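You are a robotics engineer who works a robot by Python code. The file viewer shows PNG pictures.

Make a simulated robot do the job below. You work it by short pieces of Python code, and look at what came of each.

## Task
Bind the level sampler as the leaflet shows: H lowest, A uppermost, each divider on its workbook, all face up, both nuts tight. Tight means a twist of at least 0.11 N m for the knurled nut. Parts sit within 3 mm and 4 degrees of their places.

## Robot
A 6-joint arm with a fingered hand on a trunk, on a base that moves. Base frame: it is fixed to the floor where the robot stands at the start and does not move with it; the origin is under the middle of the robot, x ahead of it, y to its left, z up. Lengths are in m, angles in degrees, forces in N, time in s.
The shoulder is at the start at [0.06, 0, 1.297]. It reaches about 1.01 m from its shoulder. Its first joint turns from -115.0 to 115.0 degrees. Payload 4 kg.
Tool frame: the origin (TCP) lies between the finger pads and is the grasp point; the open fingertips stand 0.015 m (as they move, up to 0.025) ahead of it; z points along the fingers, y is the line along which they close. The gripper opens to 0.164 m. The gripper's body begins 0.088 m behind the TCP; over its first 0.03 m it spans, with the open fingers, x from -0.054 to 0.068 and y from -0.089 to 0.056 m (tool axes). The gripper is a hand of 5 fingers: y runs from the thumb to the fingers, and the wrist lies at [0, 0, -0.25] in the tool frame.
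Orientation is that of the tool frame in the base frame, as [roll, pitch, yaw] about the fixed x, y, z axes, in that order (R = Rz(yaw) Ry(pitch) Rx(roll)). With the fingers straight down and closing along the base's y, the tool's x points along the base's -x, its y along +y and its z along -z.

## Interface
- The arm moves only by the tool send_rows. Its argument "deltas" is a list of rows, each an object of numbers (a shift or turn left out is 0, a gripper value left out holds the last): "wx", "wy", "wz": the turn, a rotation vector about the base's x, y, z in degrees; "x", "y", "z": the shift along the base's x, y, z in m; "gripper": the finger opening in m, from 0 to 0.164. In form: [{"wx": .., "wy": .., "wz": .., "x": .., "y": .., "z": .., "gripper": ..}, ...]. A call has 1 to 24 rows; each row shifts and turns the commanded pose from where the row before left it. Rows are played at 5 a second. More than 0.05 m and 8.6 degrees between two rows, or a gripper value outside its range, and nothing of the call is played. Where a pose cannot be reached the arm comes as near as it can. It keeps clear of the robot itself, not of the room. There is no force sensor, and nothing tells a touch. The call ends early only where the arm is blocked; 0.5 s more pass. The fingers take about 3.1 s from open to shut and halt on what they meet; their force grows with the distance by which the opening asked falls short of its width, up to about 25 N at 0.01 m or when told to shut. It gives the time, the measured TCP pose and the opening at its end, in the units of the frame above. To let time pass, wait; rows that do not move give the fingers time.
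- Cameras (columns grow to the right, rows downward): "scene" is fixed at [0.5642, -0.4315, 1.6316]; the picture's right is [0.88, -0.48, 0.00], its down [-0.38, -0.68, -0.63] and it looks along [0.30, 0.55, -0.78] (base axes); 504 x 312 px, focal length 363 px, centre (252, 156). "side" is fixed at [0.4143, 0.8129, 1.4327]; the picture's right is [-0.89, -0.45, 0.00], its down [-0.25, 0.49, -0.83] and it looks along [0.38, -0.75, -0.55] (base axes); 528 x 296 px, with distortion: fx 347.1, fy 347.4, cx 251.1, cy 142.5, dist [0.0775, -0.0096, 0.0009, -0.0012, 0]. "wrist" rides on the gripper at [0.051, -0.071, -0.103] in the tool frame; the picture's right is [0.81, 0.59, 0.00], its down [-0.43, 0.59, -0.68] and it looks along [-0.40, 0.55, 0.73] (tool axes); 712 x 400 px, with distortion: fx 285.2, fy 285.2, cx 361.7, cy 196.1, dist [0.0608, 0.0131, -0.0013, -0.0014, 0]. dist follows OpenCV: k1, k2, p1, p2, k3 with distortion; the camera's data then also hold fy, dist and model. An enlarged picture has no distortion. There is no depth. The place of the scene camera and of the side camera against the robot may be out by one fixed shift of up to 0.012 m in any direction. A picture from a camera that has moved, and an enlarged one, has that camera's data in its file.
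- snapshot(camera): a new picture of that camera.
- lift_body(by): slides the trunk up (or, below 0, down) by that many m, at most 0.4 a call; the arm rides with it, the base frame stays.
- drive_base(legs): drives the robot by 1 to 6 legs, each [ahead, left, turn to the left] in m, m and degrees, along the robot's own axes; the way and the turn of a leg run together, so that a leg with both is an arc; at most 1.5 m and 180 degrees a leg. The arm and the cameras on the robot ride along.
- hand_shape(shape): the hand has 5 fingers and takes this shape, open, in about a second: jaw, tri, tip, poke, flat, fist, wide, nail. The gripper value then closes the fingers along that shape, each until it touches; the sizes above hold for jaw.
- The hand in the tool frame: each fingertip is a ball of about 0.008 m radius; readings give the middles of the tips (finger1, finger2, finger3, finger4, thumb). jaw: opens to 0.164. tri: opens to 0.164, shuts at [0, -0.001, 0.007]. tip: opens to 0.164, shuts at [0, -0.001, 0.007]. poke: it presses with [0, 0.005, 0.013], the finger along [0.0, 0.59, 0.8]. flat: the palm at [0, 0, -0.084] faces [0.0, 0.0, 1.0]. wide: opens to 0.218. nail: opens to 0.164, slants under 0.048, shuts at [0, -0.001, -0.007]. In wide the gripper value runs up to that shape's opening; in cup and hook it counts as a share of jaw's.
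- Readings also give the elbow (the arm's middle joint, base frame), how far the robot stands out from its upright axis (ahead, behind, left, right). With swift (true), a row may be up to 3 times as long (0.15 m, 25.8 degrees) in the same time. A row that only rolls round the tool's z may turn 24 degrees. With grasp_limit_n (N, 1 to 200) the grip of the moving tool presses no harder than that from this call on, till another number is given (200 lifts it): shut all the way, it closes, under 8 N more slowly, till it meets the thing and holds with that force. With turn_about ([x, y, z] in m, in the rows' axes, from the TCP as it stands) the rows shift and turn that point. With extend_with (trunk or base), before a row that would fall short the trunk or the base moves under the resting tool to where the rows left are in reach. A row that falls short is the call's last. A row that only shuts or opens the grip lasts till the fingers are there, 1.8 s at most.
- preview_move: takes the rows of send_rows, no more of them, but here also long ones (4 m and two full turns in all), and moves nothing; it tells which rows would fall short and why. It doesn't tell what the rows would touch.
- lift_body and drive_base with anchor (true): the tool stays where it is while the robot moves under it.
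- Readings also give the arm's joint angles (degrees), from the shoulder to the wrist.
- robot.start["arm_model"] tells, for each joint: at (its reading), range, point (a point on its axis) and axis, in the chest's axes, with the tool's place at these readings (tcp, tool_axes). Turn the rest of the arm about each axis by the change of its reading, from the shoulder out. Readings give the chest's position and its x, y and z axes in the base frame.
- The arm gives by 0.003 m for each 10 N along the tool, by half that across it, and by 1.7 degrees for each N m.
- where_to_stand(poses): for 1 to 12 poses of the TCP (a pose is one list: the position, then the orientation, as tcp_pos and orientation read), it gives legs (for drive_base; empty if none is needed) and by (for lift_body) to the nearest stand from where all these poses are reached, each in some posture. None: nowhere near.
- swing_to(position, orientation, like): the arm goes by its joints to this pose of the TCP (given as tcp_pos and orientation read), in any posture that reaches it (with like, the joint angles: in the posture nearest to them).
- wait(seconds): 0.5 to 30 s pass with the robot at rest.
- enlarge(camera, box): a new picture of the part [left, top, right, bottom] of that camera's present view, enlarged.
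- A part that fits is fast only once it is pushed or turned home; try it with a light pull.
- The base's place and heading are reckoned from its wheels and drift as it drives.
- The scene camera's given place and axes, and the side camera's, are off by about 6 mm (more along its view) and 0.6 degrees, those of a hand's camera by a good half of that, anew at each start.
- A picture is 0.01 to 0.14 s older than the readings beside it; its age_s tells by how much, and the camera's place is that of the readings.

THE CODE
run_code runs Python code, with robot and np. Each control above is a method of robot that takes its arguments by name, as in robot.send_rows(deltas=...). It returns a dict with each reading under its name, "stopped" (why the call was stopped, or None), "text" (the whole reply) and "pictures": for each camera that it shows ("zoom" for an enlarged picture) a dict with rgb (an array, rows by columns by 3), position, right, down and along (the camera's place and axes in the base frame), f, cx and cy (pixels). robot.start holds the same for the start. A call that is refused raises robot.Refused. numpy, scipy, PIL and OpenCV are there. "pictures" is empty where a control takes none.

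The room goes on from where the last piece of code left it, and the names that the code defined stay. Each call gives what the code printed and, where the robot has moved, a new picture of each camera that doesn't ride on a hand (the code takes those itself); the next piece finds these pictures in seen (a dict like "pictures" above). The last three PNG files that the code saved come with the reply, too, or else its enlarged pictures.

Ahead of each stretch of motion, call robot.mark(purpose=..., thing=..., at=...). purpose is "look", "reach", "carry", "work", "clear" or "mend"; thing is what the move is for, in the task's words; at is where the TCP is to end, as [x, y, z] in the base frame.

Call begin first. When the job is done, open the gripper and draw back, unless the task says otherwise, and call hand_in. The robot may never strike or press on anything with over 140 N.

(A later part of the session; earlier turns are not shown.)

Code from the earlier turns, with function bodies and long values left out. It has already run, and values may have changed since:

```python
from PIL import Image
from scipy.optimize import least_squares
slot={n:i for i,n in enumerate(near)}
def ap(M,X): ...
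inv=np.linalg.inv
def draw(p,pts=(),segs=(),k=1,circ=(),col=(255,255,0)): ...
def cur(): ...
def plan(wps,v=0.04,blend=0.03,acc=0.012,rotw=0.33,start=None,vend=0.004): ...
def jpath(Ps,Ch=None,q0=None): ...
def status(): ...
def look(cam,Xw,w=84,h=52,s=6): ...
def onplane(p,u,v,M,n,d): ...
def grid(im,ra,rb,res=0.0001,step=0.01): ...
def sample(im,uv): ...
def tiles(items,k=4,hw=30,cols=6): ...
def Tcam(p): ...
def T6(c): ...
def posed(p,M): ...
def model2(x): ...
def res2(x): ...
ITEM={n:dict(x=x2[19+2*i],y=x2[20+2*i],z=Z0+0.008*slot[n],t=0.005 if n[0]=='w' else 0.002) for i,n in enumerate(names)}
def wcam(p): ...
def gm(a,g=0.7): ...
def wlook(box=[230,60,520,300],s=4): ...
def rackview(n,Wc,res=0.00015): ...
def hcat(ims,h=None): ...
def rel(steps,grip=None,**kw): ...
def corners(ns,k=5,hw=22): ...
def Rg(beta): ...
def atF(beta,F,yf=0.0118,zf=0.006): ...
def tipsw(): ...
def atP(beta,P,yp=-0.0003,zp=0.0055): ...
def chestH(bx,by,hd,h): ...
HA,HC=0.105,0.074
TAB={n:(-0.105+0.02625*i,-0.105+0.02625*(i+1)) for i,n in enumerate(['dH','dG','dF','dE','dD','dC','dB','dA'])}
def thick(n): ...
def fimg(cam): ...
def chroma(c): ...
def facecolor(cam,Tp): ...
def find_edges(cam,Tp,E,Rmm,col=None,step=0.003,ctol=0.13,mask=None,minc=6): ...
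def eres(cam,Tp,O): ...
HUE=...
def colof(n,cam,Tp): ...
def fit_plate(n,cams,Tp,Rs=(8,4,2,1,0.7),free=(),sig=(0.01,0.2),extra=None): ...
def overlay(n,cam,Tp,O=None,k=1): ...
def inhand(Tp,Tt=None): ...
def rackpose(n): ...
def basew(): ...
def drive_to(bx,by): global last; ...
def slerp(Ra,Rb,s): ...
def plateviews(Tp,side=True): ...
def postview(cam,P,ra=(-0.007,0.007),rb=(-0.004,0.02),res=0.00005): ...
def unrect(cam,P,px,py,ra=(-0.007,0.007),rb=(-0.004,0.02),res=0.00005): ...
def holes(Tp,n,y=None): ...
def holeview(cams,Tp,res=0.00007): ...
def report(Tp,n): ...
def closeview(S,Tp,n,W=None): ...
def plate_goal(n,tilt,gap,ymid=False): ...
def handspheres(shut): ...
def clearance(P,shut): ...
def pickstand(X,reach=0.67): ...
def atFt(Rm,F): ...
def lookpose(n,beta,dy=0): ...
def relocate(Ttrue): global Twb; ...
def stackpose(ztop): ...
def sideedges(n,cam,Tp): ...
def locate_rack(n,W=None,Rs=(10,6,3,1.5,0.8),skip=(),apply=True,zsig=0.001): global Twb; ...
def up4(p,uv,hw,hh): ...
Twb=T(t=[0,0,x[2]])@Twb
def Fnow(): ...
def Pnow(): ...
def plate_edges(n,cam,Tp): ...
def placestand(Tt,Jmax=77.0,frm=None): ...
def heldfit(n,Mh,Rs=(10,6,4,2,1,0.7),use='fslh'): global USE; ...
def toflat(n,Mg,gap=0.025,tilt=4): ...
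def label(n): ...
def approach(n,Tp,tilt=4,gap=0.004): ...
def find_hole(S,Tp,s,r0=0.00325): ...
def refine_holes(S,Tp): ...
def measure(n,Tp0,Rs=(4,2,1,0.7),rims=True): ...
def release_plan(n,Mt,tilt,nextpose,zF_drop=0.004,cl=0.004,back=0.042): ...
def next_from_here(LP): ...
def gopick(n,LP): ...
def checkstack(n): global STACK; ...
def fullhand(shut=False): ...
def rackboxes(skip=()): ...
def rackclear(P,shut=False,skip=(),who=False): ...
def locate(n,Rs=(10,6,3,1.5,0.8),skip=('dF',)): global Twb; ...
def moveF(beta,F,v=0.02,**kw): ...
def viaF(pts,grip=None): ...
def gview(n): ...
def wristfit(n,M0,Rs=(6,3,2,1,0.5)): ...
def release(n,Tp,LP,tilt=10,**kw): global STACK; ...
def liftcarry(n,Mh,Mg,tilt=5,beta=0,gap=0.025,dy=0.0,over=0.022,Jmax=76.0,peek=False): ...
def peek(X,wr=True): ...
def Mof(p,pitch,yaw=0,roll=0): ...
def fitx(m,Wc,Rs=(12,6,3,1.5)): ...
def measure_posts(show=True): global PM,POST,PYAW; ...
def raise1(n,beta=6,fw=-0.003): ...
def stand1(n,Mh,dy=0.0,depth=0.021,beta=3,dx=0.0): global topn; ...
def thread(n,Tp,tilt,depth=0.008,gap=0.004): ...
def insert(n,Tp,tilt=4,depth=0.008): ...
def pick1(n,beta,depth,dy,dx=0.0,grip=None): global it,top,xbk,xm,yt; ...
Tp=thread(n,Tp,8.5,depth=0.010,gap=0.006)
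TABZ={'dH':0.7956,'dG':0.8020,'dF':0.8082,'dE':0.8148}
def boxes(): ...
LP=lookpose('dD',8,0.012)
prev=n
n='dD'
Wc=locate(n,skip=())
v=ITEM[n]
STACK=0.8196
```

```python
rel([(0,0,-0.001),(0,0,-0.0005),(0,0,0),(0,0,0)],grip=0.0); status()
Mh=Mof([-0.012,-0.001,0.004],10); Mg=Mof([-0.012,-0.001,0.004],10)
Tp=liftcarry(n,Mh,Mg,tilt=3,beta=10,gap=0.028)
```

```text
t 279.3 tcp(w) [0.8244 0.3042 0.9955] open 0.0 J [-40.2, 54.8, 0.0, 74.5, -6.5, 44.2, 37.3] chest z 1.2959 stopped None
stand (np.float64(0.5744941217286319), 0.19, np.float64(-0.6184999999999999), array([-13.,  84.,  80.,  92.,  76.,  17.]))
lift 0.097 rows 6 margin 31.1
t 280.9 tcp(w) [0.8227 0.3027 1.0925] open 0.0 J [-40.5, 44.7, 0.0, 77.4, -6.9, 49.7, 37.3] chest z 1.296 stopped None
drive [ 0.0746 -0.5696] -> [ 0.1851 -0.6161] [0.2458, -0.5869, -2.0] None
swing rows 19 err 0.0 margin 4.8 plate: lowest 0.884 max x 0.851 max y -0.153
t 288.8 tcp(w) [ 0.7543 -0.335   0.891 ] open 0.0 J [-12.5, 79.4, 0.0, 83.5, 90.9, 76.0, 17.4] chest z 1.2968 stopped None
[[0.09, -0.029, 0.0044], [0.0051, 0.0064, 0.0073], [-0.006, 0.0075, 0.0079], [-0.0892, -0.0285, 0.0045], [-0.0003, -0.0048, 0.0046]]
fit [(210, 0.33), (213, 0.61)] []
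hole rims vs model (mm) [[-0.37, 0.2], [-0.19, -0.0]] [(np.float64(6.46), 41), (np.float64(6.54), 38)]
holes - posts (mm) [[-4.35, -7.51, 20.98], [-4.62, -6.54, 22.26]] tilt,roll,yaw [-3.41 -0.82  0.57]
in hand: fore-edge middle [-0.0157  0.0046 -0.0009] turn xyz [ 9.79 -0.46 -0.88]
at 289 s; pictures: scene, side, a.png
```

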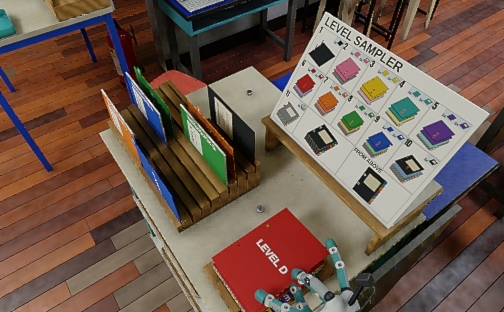

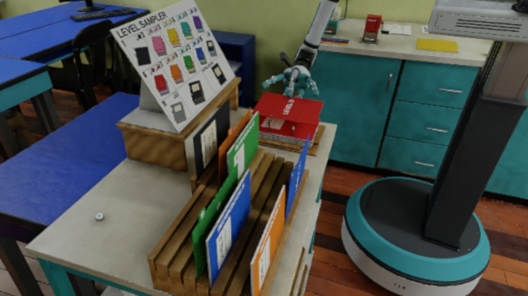

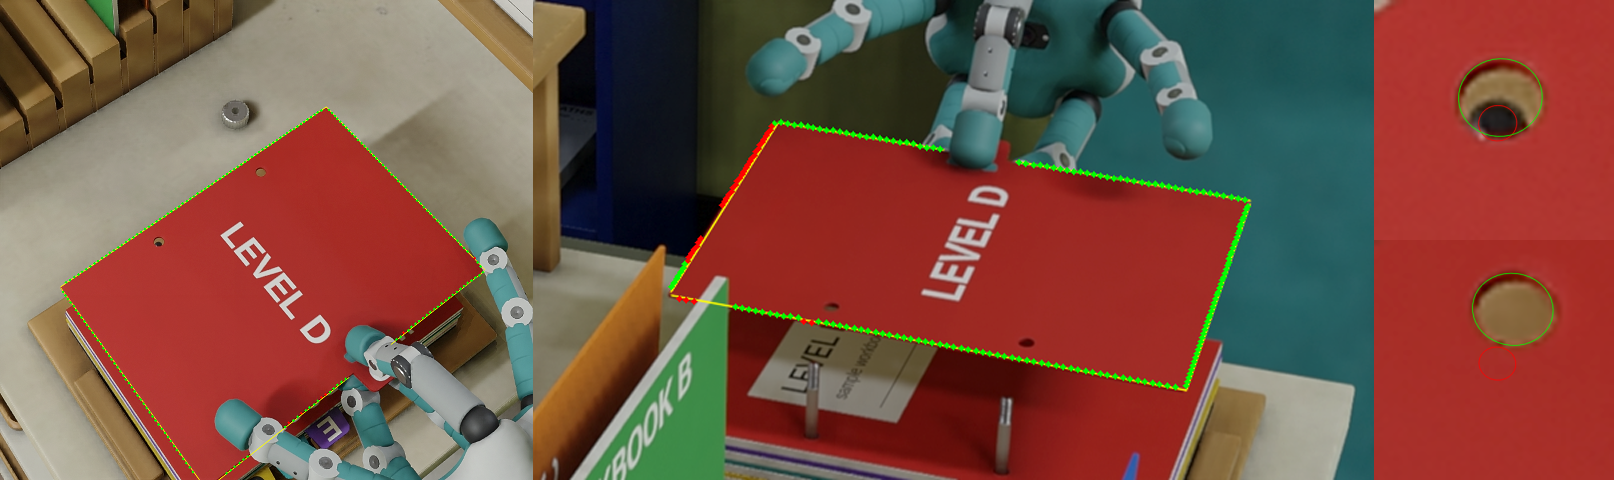

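```python
Twb[2,3]=-0.0005
Tp=thread(n,Tp,4)
```

```text
rows 3 margin 5.1 clear 0.0216
t 289.9 tcp(w) [ 0.7577 -0.3284  0.8723] open 0.0 J [-13.2, 81.7, 0.0, 81.2, 92.0, 75.0, 18.5] chest z 1.2968 stopped None
fit [(213, 0.33), (212, 0.89)] []
hole rims vs model (mm) [[-0.31, 0.1], [-0.14, -0.01]] [(np.float64(6.54), 43), (np.float64(6.54), 43)]
holes - posts (mm) [[1.33, -0.3, 3.33], [1.07, -1.0, 3.76]] tilt,roll,yaw [-4.09 -0.18 -0.6 ]
clear 0.0107
t 291.8 tcp(w) [ 0.7572 -0.3272  0.8622] open 0.0 J [-13.4, 83.6, 0.0, 79.0, 91.5, 75.0, 18.9] chest z 1.2968 stopped None
fit [(209, 0.16), (197, 0.38)] []
holes - posts (mm) [[1.21, 0.49, -8.34], [0.95, 0.54, -8.29]] tilt,roll,yaw [-4.36  0.08 -0.05]
at 292 s; pictures: scene, side, b.png, a.png
```

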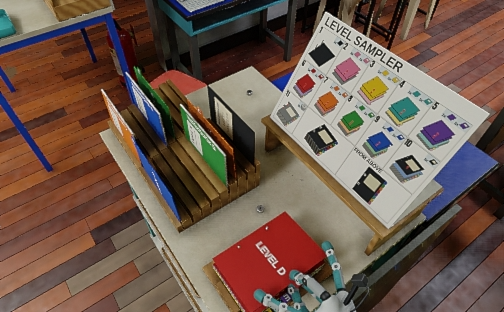

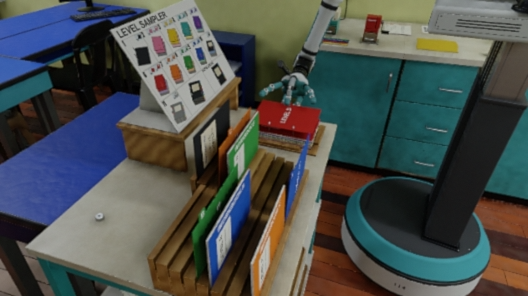

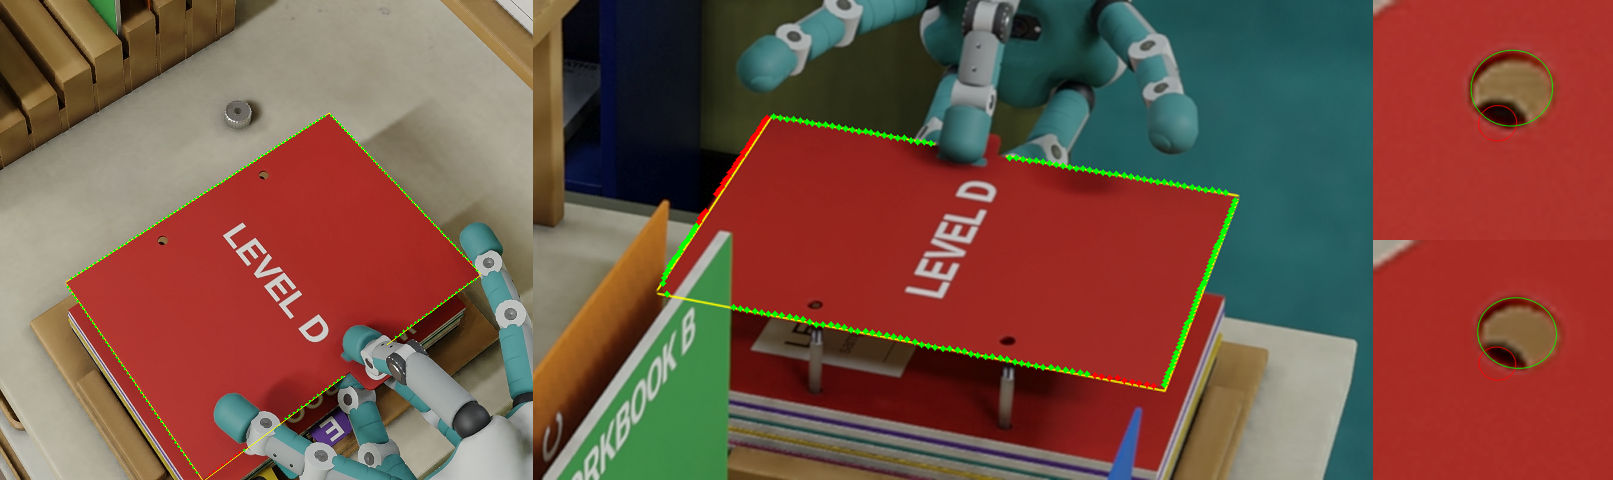

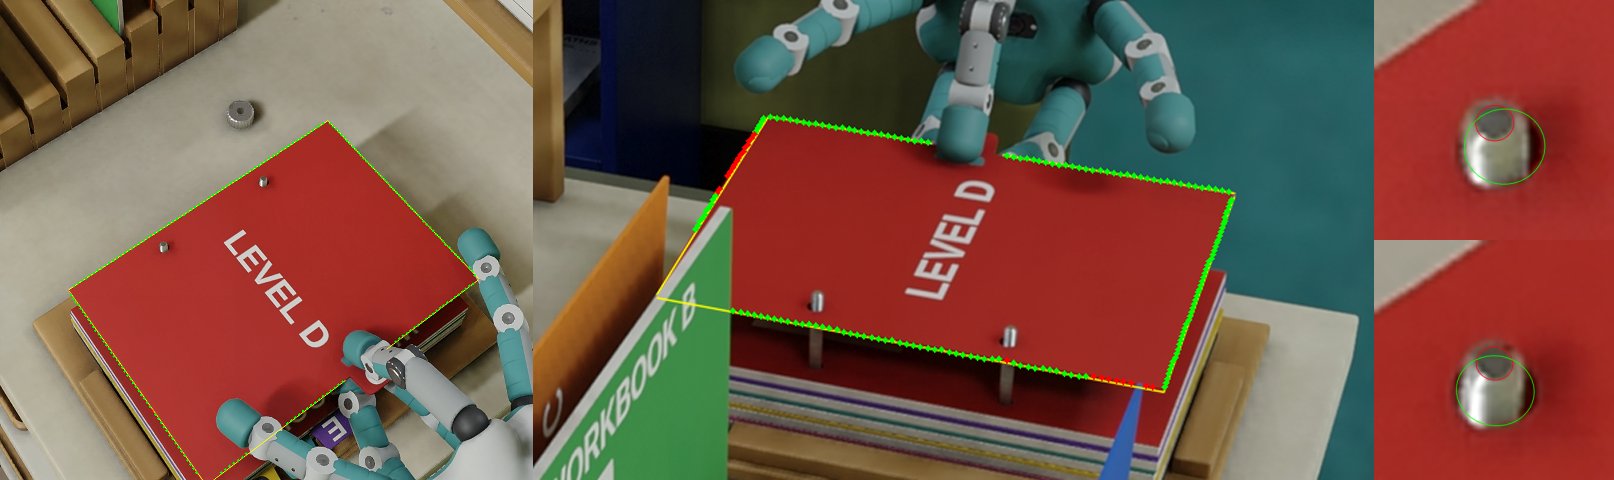

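```python
LP=lookpose('wC',4,-0.002); release(n,Tp,LP); TABZ['dD']=STACK
prev=n; n='wC'; gopick(n,LP); checkstack(prev); Wc=locate(n,skip=()); fitx(n,Wc,Rs=(4,2,1.5))
v=ITEM[n]; print(rackclear(atP(4,[v['x']+v['t']/2,v['y']-0.002,v['z']-0.018]),False,(n,),who=True))
```

```text
release: hole gap, tilt [-0.0287 10.    ] tcp [ 0.756  -0.3258  0.8549] drop 0.009 rows 5 19 clear [0.0043 0.0035 0.0086 0.016  0.0264 0.0418 0.0601] joints [0.   6.07 8.12]
min J4 79.0 rack clear 0.051 on the drive 0.025
t 294.3 tcp(w) [ 0.7567 -0.3256  0.8535] open 0.015 J [-14.2, 81.4, 0.0, 81.2, 90.7, 69.8, 19.5] chest z 1.2968 stopped None
planned [ 0.756  -0.3258  0.8549]
t 298.5 tcp(w) [ 0.6641 -0.1533  0.9906] open 0.0142 J [-56.7, 50.6, 0.0, 82.9, -4.1, 44.1, 51.9] chest z 1.2958 stopped None
drive [-0.0913  0.4337] -> [ 0.1506 -0.1693] [0.1687, -0.1454, -1.9] None
t 302.3 tcp(w) [0.6318 0.2908 0.9877] open 0.0142 J [-56.7, 50.6, 0.0, 82.8, -4.1, 44.1, 51.9] chest z 1.2969 stopped None
tip 0.62 [ 0. -1.  0.]; tip 0.68 [ 0.1 -1.1  0. ]; [ 0.7418 -0.1946  0.8554] -0.17 0.0802
fit [(203, 0.24), (70, 1.17)] []
top of dD at 0.8233 expected 0.8212
holes - posts (mm) [[-0.34, -0.42, -31.97], [-0.55, -0.24, -31.81]] tilt,roll,yaw [ 1.65  0.   -0.04]
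hand is really at (mm) [-3.6  3.1  3. ] turn [ 0.   -0.07  1.  ] {'dA': (9, np.float64(-0.3)), 'wC': (36, np.float64(0.7)), 'wA': (38, np.float64(-0.4))}
wC x 0.6302 -> 0.6311 37 of 68
(np.float64(0.0217), array([0.63 , 0.17 , 0.934]), array([-0.112, -0.036, -0.009,  0.011]))
at 302 s; pictures: scene, side, b.png, c.png, a.png
```

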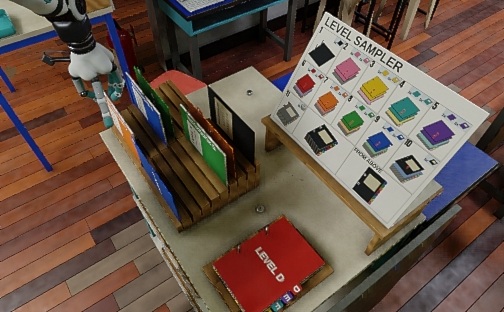

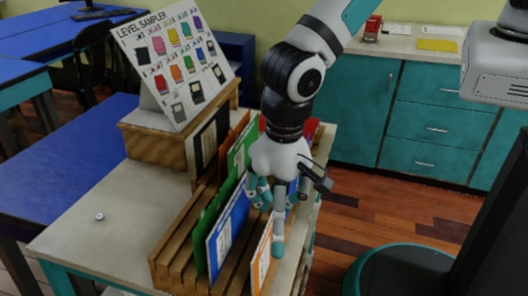

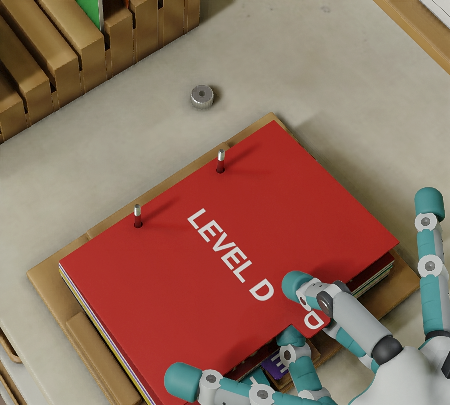

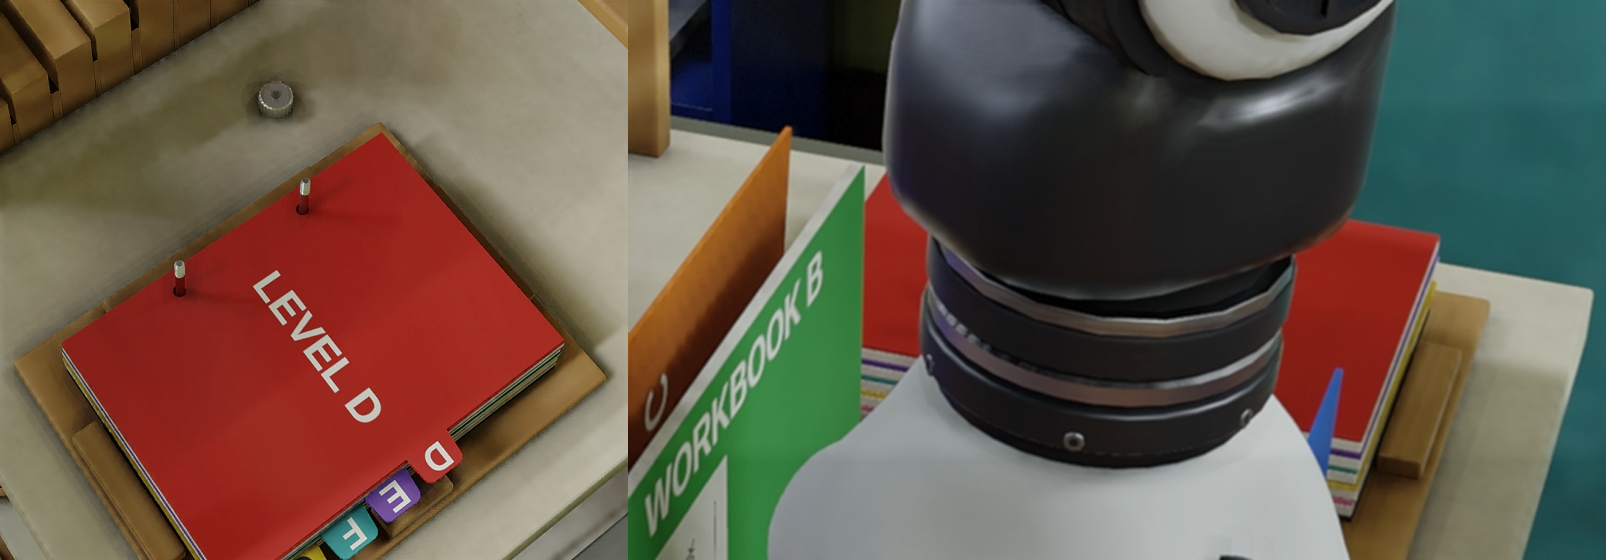

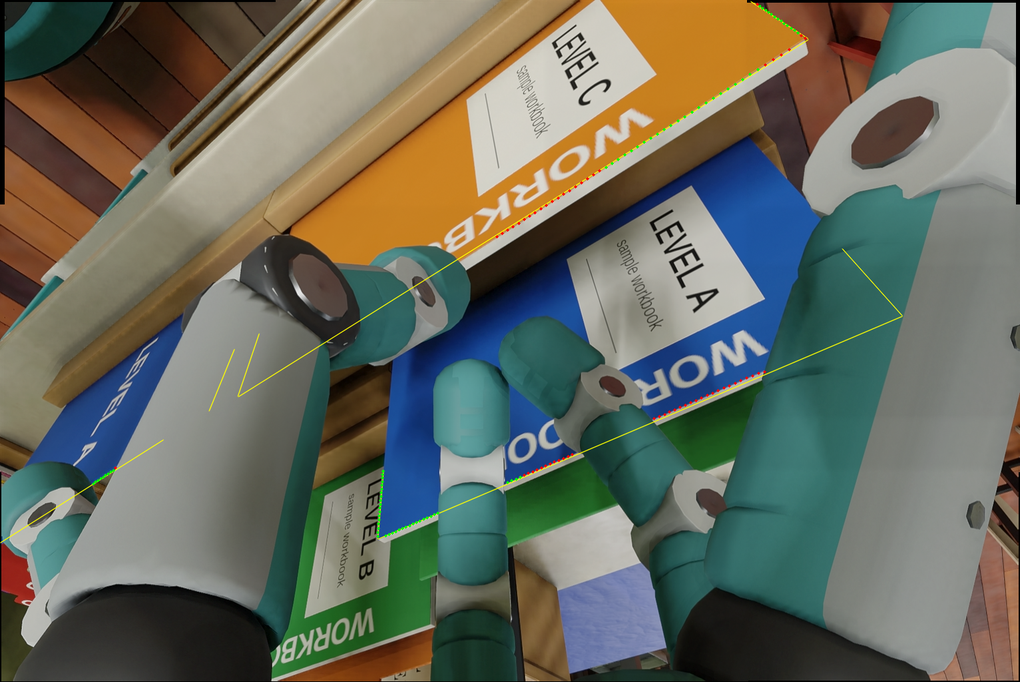

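```python
STACK=0.8214; TABZ['dD']=STACK; ITEM['wC']['x']=0.6302
Wc=locate(n,Rs=(8,5,3,2,1.5,0.8),skip=()); print(Twb[:3,3])
```

```text
hand is really at (mm) [-0.3 -0.2  0.7] turn [ 0.06 -0.05  0.07] {'dA': (10, np.float64(-0.1)), 'wC': (33, np.float64(0.7)), 'wA': (40, np.float64(-0.6))}
[-0.0016 -0.0172  0.0032]
at 302 s; pictures: a.png
```

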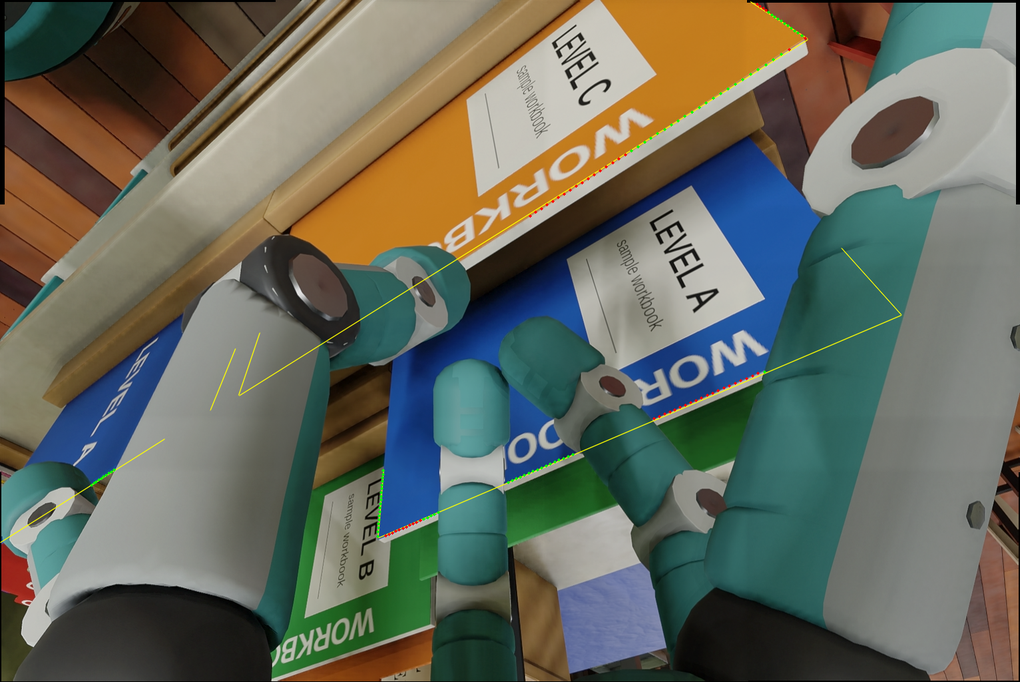

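```python
X=[0.68,0.29,0.9]; S=look('scene',X,110,130); D=look('side',X,150,170)
def outline(c,ms):
    segs=[]
    for m in ms:
        P=rackpose(m); q=ap(P,np.array([[-HA,0,HC],[-HA,0,-HC],[HA,0,-HC],[HA,0,HC]])); segs+=[(q[i],q[i+1]) for i in range(3)]
    return draw(dict(c,rgb=gm(c['rgb'],0.8)),segs=segs)
Image.fromarray(hcat([outline(S,['wC','wA','dB','dA']),outline(D,['wC','wA','dB','dA'])],1000)).save('a.png')
```

```text
at 302 s; pictures: a.png
```

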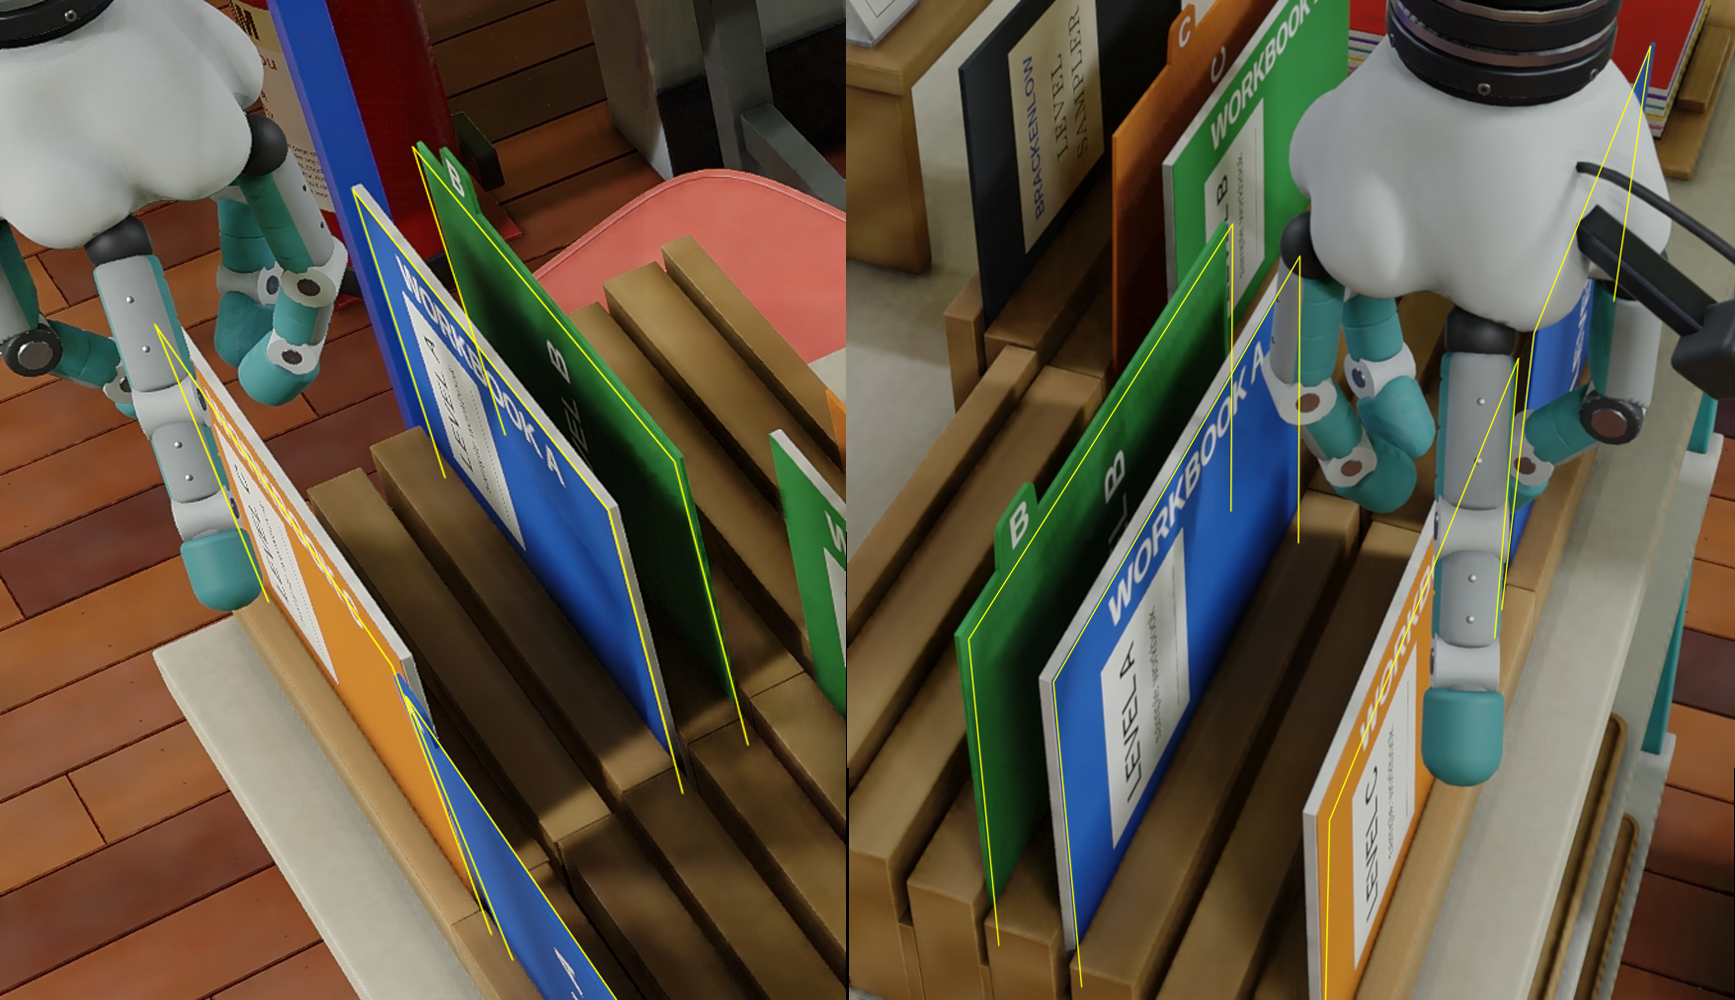

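```python
def relean(ms,Rs=(14,8,4,2,1)):
    for m in ms:
        v=ITEM[m]; x0=v['x']; X=[v['x'],v['y'],v['z']-0.01]; C=[look('scene',X,70,110),look('side',X,90,130)]
        for c in C: fimg(c)
        best=None
        xc=0.6324+0.028*slot[m]-thick(m)/2
        for xs in np.arange(xc-0.007,xc+0.0071,0.002):
            v['x']=xs
            for R in (3,1.5,1):
                P=rackpose(m); O=[find_edges(c,P,sideedges(m,c,P),R,np.array(HUE[m[1]],float),step=0.002,ctol=0.2) for c in C]
                def f(x):
                    v['x']=x[0]; return np.concatenate([eres(c,rackpose(m),o) if len(o) else np.zeros(0) for c,o in zip(C,O)]+[[0.0]])
                v['x']=float(least_squares(f,[v['x']],loss='cauchy',f_scale=1.0,x_scale=0.001).x[0])
            k=int((np.abs(f([v['x']]))<1.2).sum())
            if best is None or k>best[0]: best=(k,v['x'])
        v['x']=best[1]; print(m,round(x0,4),'->',round(v['x'],4),best[0],end='; ')
    print()
relean(['wC','wA','dB','dA','wB','dC','cov'])
Twb[2,3]=0; Wc=locate(n,Rs=(14,10,6,3,1.5,0.8),skip=()); print(Twb[:3,3])
```

```text
wC 0.6302 -> 0.6337 167; wA 0.7145 -> 0.7146 158; dB 0.7408 -> 0.7421 154; dA 0.6283 -> 0.6266 159; wB 0.7704 -> 0.7703 177; dC 0.7923 -> 0.793 205; cov 0.8558 -> 0.8551 255; 
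hand is really at (mm) [2.6 1.  1.8] turn [-0.04 -0.05 -0.93] {'dA': (11, np.float64(0.3)), 'wC': (68, np.float64(0.1)), 'wA': (71, np.float64(-0.4))}
[-0.004  -0.0059  0.0018]
at 302 s; pictures: a.png
```

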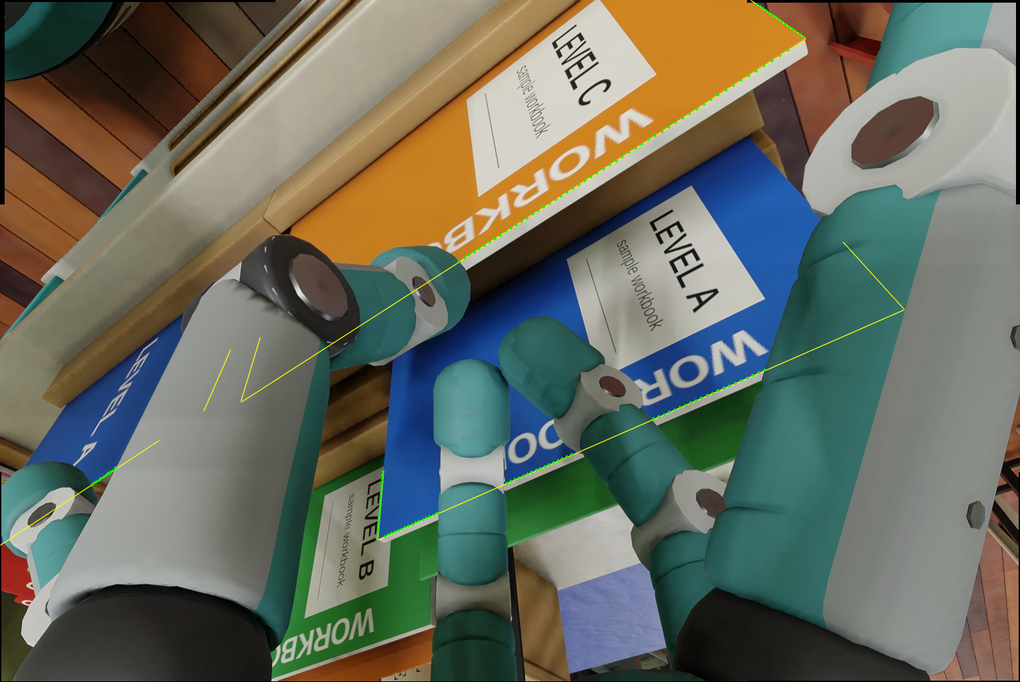

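```python
pick1(n,4,0.016,-0.001,grip=0.020)
```

```text
t 303.9 tcp(w) [0.635  0.2894 0.9237] open 0.0186 J [-56.0, 57.7, 0.0, 81.1, -4.4, 38.4, 52.3] chest z 1.2969 stopped None
[[-0.0383  0.112  -0.0028]
 [ 0.0144  0.0103 -0.0165]
 [ 0.0142 -0.0109 -0.0169]
 [-0.0387 -0.1121 -0.0028]
 [-0.0186  0.0004 -0.0195]]
at 304 s; pictures: scene, side, a.png
```

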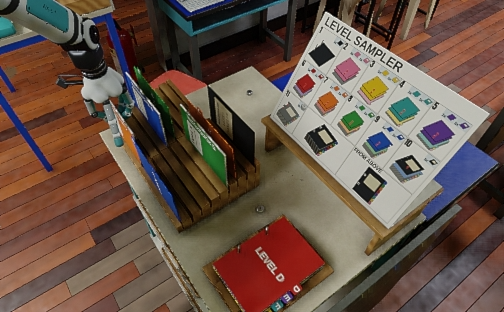

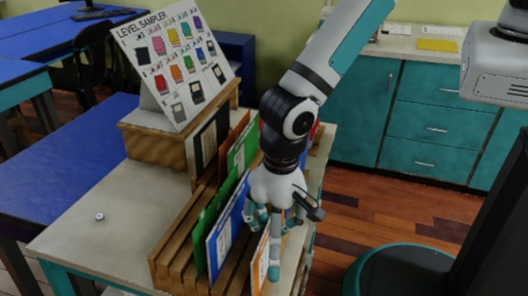

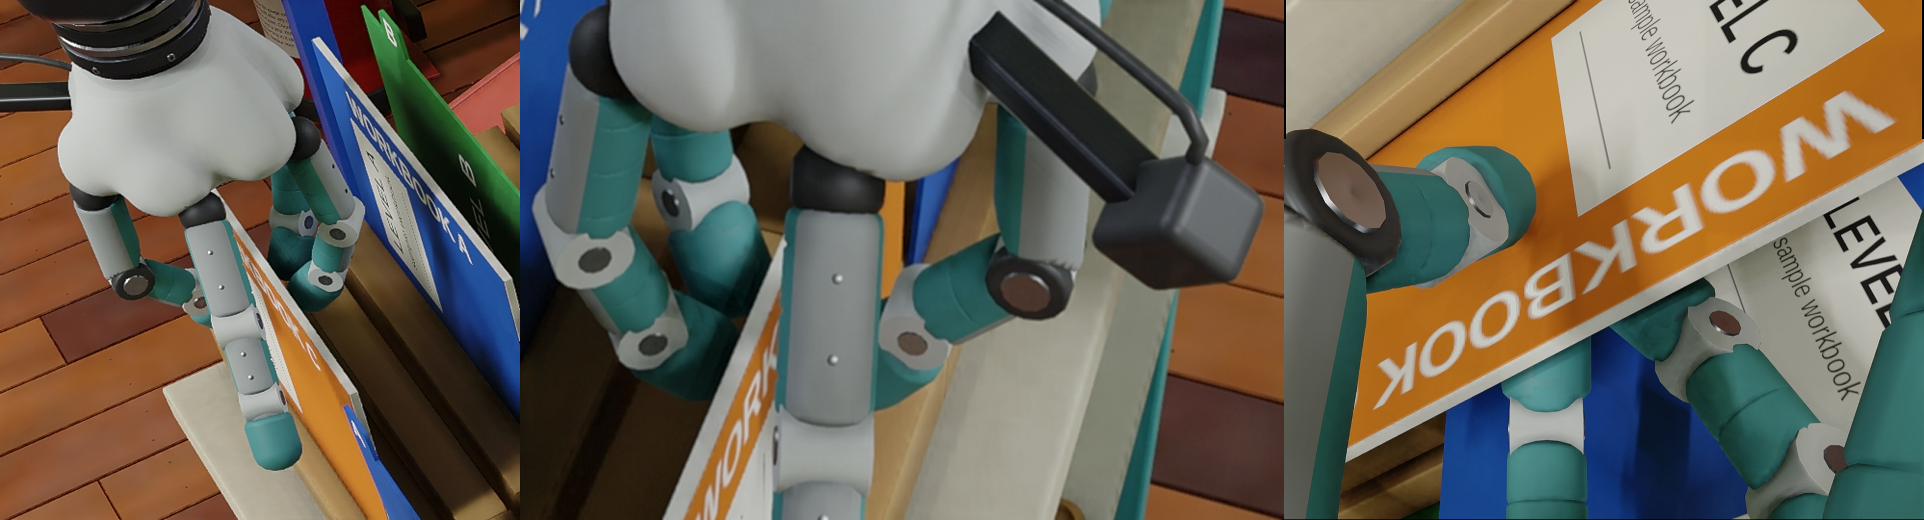

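```python
rel([(0,0,0)]*4,grip=0.0); status(); Twb[2,3]=0
Mh=Mof([0.001,-0.002,-0.012],4); Mg=Mof([0.001,-0.003,-0.012],-3.5)
Tp=liftcarry(n,Mh,Mg,tilt=8.5,beta=4)
```

```text
t 306.0 tcp(w) [0.6348 0.2895 0.9237] open 0.0 J [-56.0, 57.7, 0.0, 81.1, -4.4, 38.3, 52.3] chest z 1.2969 stopped None
stand (np.float64(0.5889294230201009), 0.13, np.float64(-0.7549999999999997), array([-27.,  95.,  54., 105.,  76.,  29.]))
lift 0.183 rows 9 margin 26.8
t 308.3 tcp(w) [0.6351 0.29   1.1059] open 0.0 J [-56.0, 39.9, 0.0, 82.8, -3.4, 54.9, 50.7] chest z 1.2969 stopped None
drive [ 0.0541 -0.5864] -> [ 0.1348 -0.7566] [0.2083, -0.7345, -1.4] None
swing rows 19 err 0.0 margin 4.9 plate: lowest 0.883 max x 0.847 max y -0.159
t 315.8 tcp(w) [ 0.7376 -0.3159  0.9008] open 0.0 J [-26.5, 89.1, 0.0, 63.1, 105.7, 76.5, 26.9] chest z 1.297 stopped None
[[0.0894, -0.0276, 0.0047], [0.0063, 0.0077, 0.0078], [-0.0055, 0.008, 0.0062], [-0.0893, -0.0296, 0.0054], [0.0003, -0.0058, 0.0057]]
fit [(203, 0.32), (226, 0.54)] []
hole rims vs model (mm) [[-0.14, 0.08], [0.09, 0.01]] [(np.float64(6.41), 48), (np.float64(6.4), 48)]
holes - posts (mm) [[-7.47, -5.76, 37.52], [-7.71, -3.52, 37.07]] tilt,roll,yaw [-2.19  0.41  1.45]
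in hand: fore-edge middle [ 0.0002  0.0005 -0.019 ] turn xyz [ 2.71 -1.61  0.14]
at 316 s; pictures: scene, side, a.png
```

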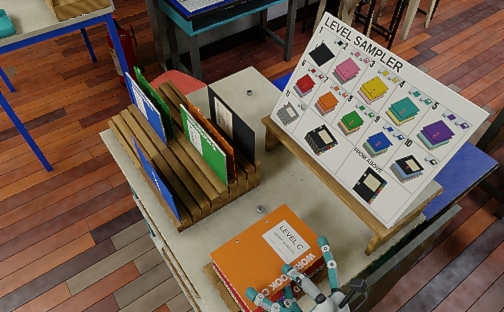

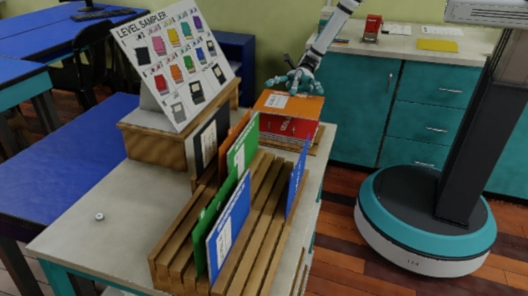

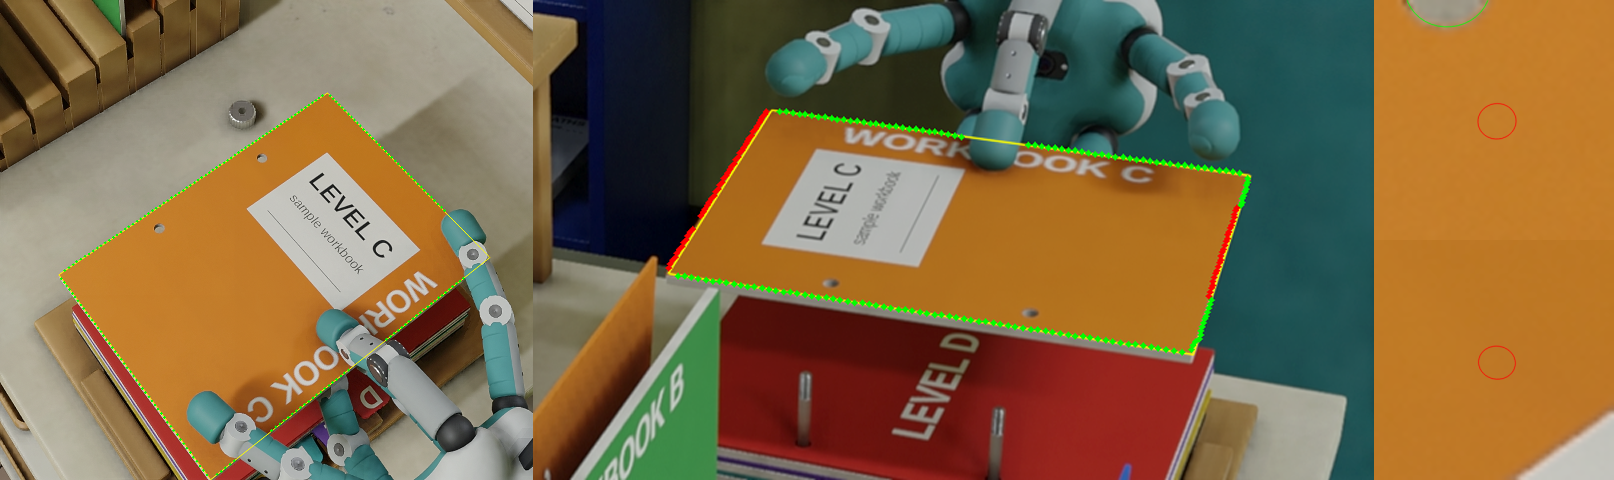

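```python
for tl in (7,8,9,10):
    G=plate_goal(n,tl,-0.009)@inv(inv(cur())@Tp); print(tl,jpath(plan([G]))[0][-1].round(1),clearance(G,True).round(4),clearance(G,False).round(4))
Tp=thread(n,Tp,8.5,depth=0.009,gap=0.006)
```

```text
7 [-27.5  92.2  59.6 105.7  70.9  27.1] 0.0045 0.0028
8 [-27.6  91.1  60.7 105.3  70.   27.1] 0.0069 0.0051
9 [-27.7  90.   61.9 104.9  69.1  27.2] 0.0094 0.0075
10 [-27.9  89.   62.9 104.6  68.1  27.3] 0.0119 0.01
rows 4 margin 4.6 clear 0.0221
t 317.2 tcp(w) [ 0.7445 -0.3083  0.8819] open 0.0 J [-27.6, 87.9, 0.0, 63.9, 105.0, 69.5, 27.1] chest z 1.297 stopped None
fit [(201, 0.21), (217, 0.28)] []
hole rims vs model (mm) [[-0.48, 0.09], [-0.26, 0.06]] [(np.float64(6.34), 48), (np.float64(6.38), 46)]
holes - posts (mm) [[1.36, 0.67, 4.11], [1.15, 0.78, 4.15]] tilt,roll,yaw [-8.7   0.09 -0.08]
clear 0.009
t 319.9 tcp(w) [ 0.7423 -0.3107  0.8671] open 0.0 J [-27.5, 90.2, 0.0, 61.9, 105.2, 69.9, 26.5] chest z 1.297 stopped None
fit [(198, 0.24), (205, 0.21)] []
holes - posts (mm) [[-0.07, -0.91, -7.49], [-0.28, -0.85, -7.13]] tilt,roll,yaw [-7.34 -0.13 -0.14]
at 320 s; pictures: scene, side, b.png, a.png
```

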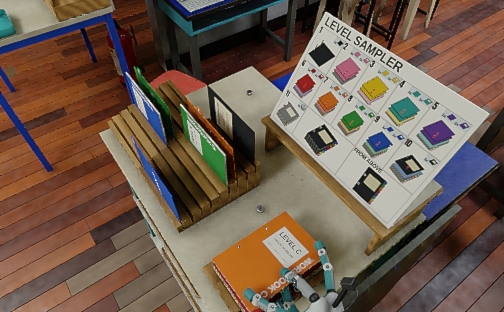

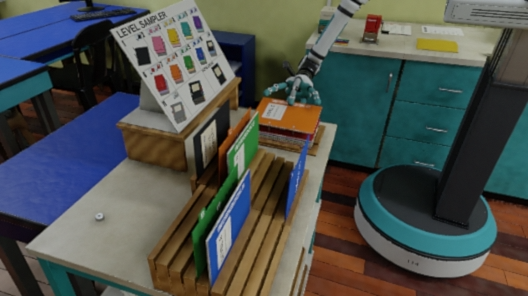

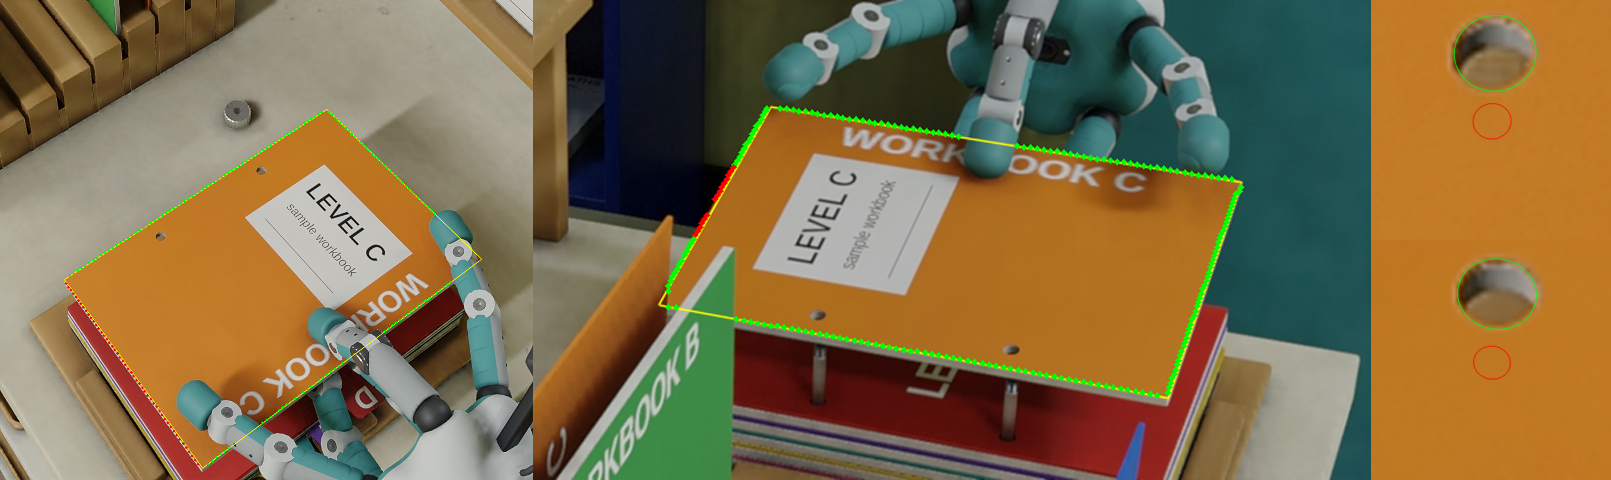

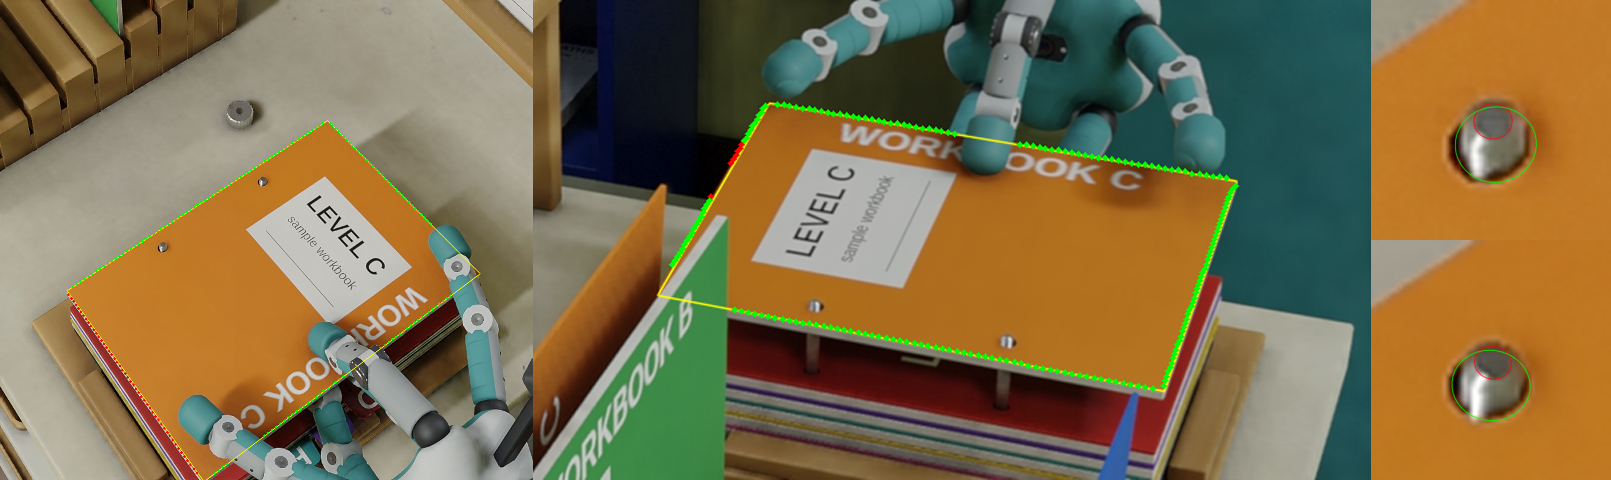

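```python
LP=lookpose('dC',3,0.039); LP[2,3]+=0.008; release(n,Tp,LP)
prev=n; n='dC'; gopick(n,LP); checkstack(prev); Wc=locate(n,skip=()); fitx(n,Wc,Rs=(4,2,1.5)); print(Twb[2,3])
v=ITEM[n]
for b in (0,3,6):
    for d in (0.004,0.002,0.0): print(b,d,rackclear(atP(b,[v['x']+v['t']/2+0.002,v['y']+0.039,v['z']+d]),False,(n,),who=True))
```

```text
release: hole gap, tilt [-0.0174 10.    ] tcp [ 0.7425 -0.3092  0.8624] drop 0.005 rows 3 21 clear [0.0043 0.0048 0.0038 0.0035 0.0074 0.0162 0.027 ] joints [ 0.   11.21  8.07]
min J4 61.0 rack clear 0.08 on the drive 0.035
t 322.0 tcp(w) [ 0.7429 -0.3104  0.8631] open 0.015 J [-27.8, 89.2, 0.0, 62.6, 103.9, 67.3, 27.5] chest z 1.297 stopped None
planned [ 0.7425 -0.3092  0.8624]
t 326.6 tcp(w) [ 0.7347 -0.3676  1.0472] open 0.0155 J [-43.3, 50.8, 0.0, 72.7, -1.8, 54.2, 37.9] chest z 1.296 stopped None
drive [0.0032 0.4751] -> [ 0.1922 -0.2927] [0.2221, -0.2672, -1.7] None
t 329.9 tcp(w) [0.7948 0.0882 1.0477] open 0.0155 J [-43.2, 50.7, 0.0, 72.8, -1.7, 54.1, 37.9] chest z 1.2969 stopped None
tip 0.65 [-0.05 -1.35  0.  ]; tip 0.72 [ 0.1 -1.4  0. ]; [ 0.7418 -0.1949  0.8554] -0.13 0.0803
fit [(196, 0.29), (194, 0.15)] []
top of wC at 0.8264 expected 0.8255
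holes - posts (mm) [[0.14, 0.18, -32.73], [-0.13, -0.14, -32.77]] tilt,roll,yaw [ 0.27  0.14 -0.36]
hand is really at (mm) [0.4 0.5 1.3] turn [ 0.06 -0.04  0.18] {'wB': (59, np.float64(0.1)), 'dC': (47, np.float64(-0.1)), 'cov': (105, np.float64(-0.0)), 'wA': (0, np.float64(0.0)), 'dB': (0, np.float64(0.0))}
dC x 0.793 -> 0.7929 47 of 48
0.0012648625653765534
0 0.004 (np.float64(0.0026), array([0.774, 0.17 , 0.974]), array([ 0.   , -0.015,  0.006,  0.011]))
0 0.002 (np.float64(0.0009), array([0.774, 0.17 , 0.974]), array([ 0.   , -0.015,  0.006,  0.011]))
0 0.0 (np.float64(-0.0007), array([0.774, 0.17 , 0.974]), array([ 0.   , -0.015,  0.006,  0.011]))
3 0.004 (np.float64(0.0019), array([0.774, 0.17 , 0.974]), array([ 0.   , -0.015,  0.006,  0.011]))
3 0.002 (np.float64(0.0003), array([0.774, 0.17 , 0.974]), array([ 0.   , -0.015,  0.006,  0.011]))
3 0.0 (np.float64(-0.0012), array([0.774, 0.17 , 0.974]), array([ 0.   , -0.015,  0.006,  0.011]))
6 0.004 (np.float64(0.0013), array([0.774, 0.17 , 0.974]), array([ 0.   , -0.015,  0.006,  0.011]))
6 0.002 (np.float64(-0.0003), array([0.774, 0.17 , 0.974]), array([ 0.   , -0.015,  0.006,  0.011]))
6 0.0 (np.float64(-0.0017), array([0.774, 0.17 , 0.974]), array([ 0.   , -0.015,  0.006,  0.011]))
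at 330 s; pictures: scene, side, b.png, c.png, a.png
```

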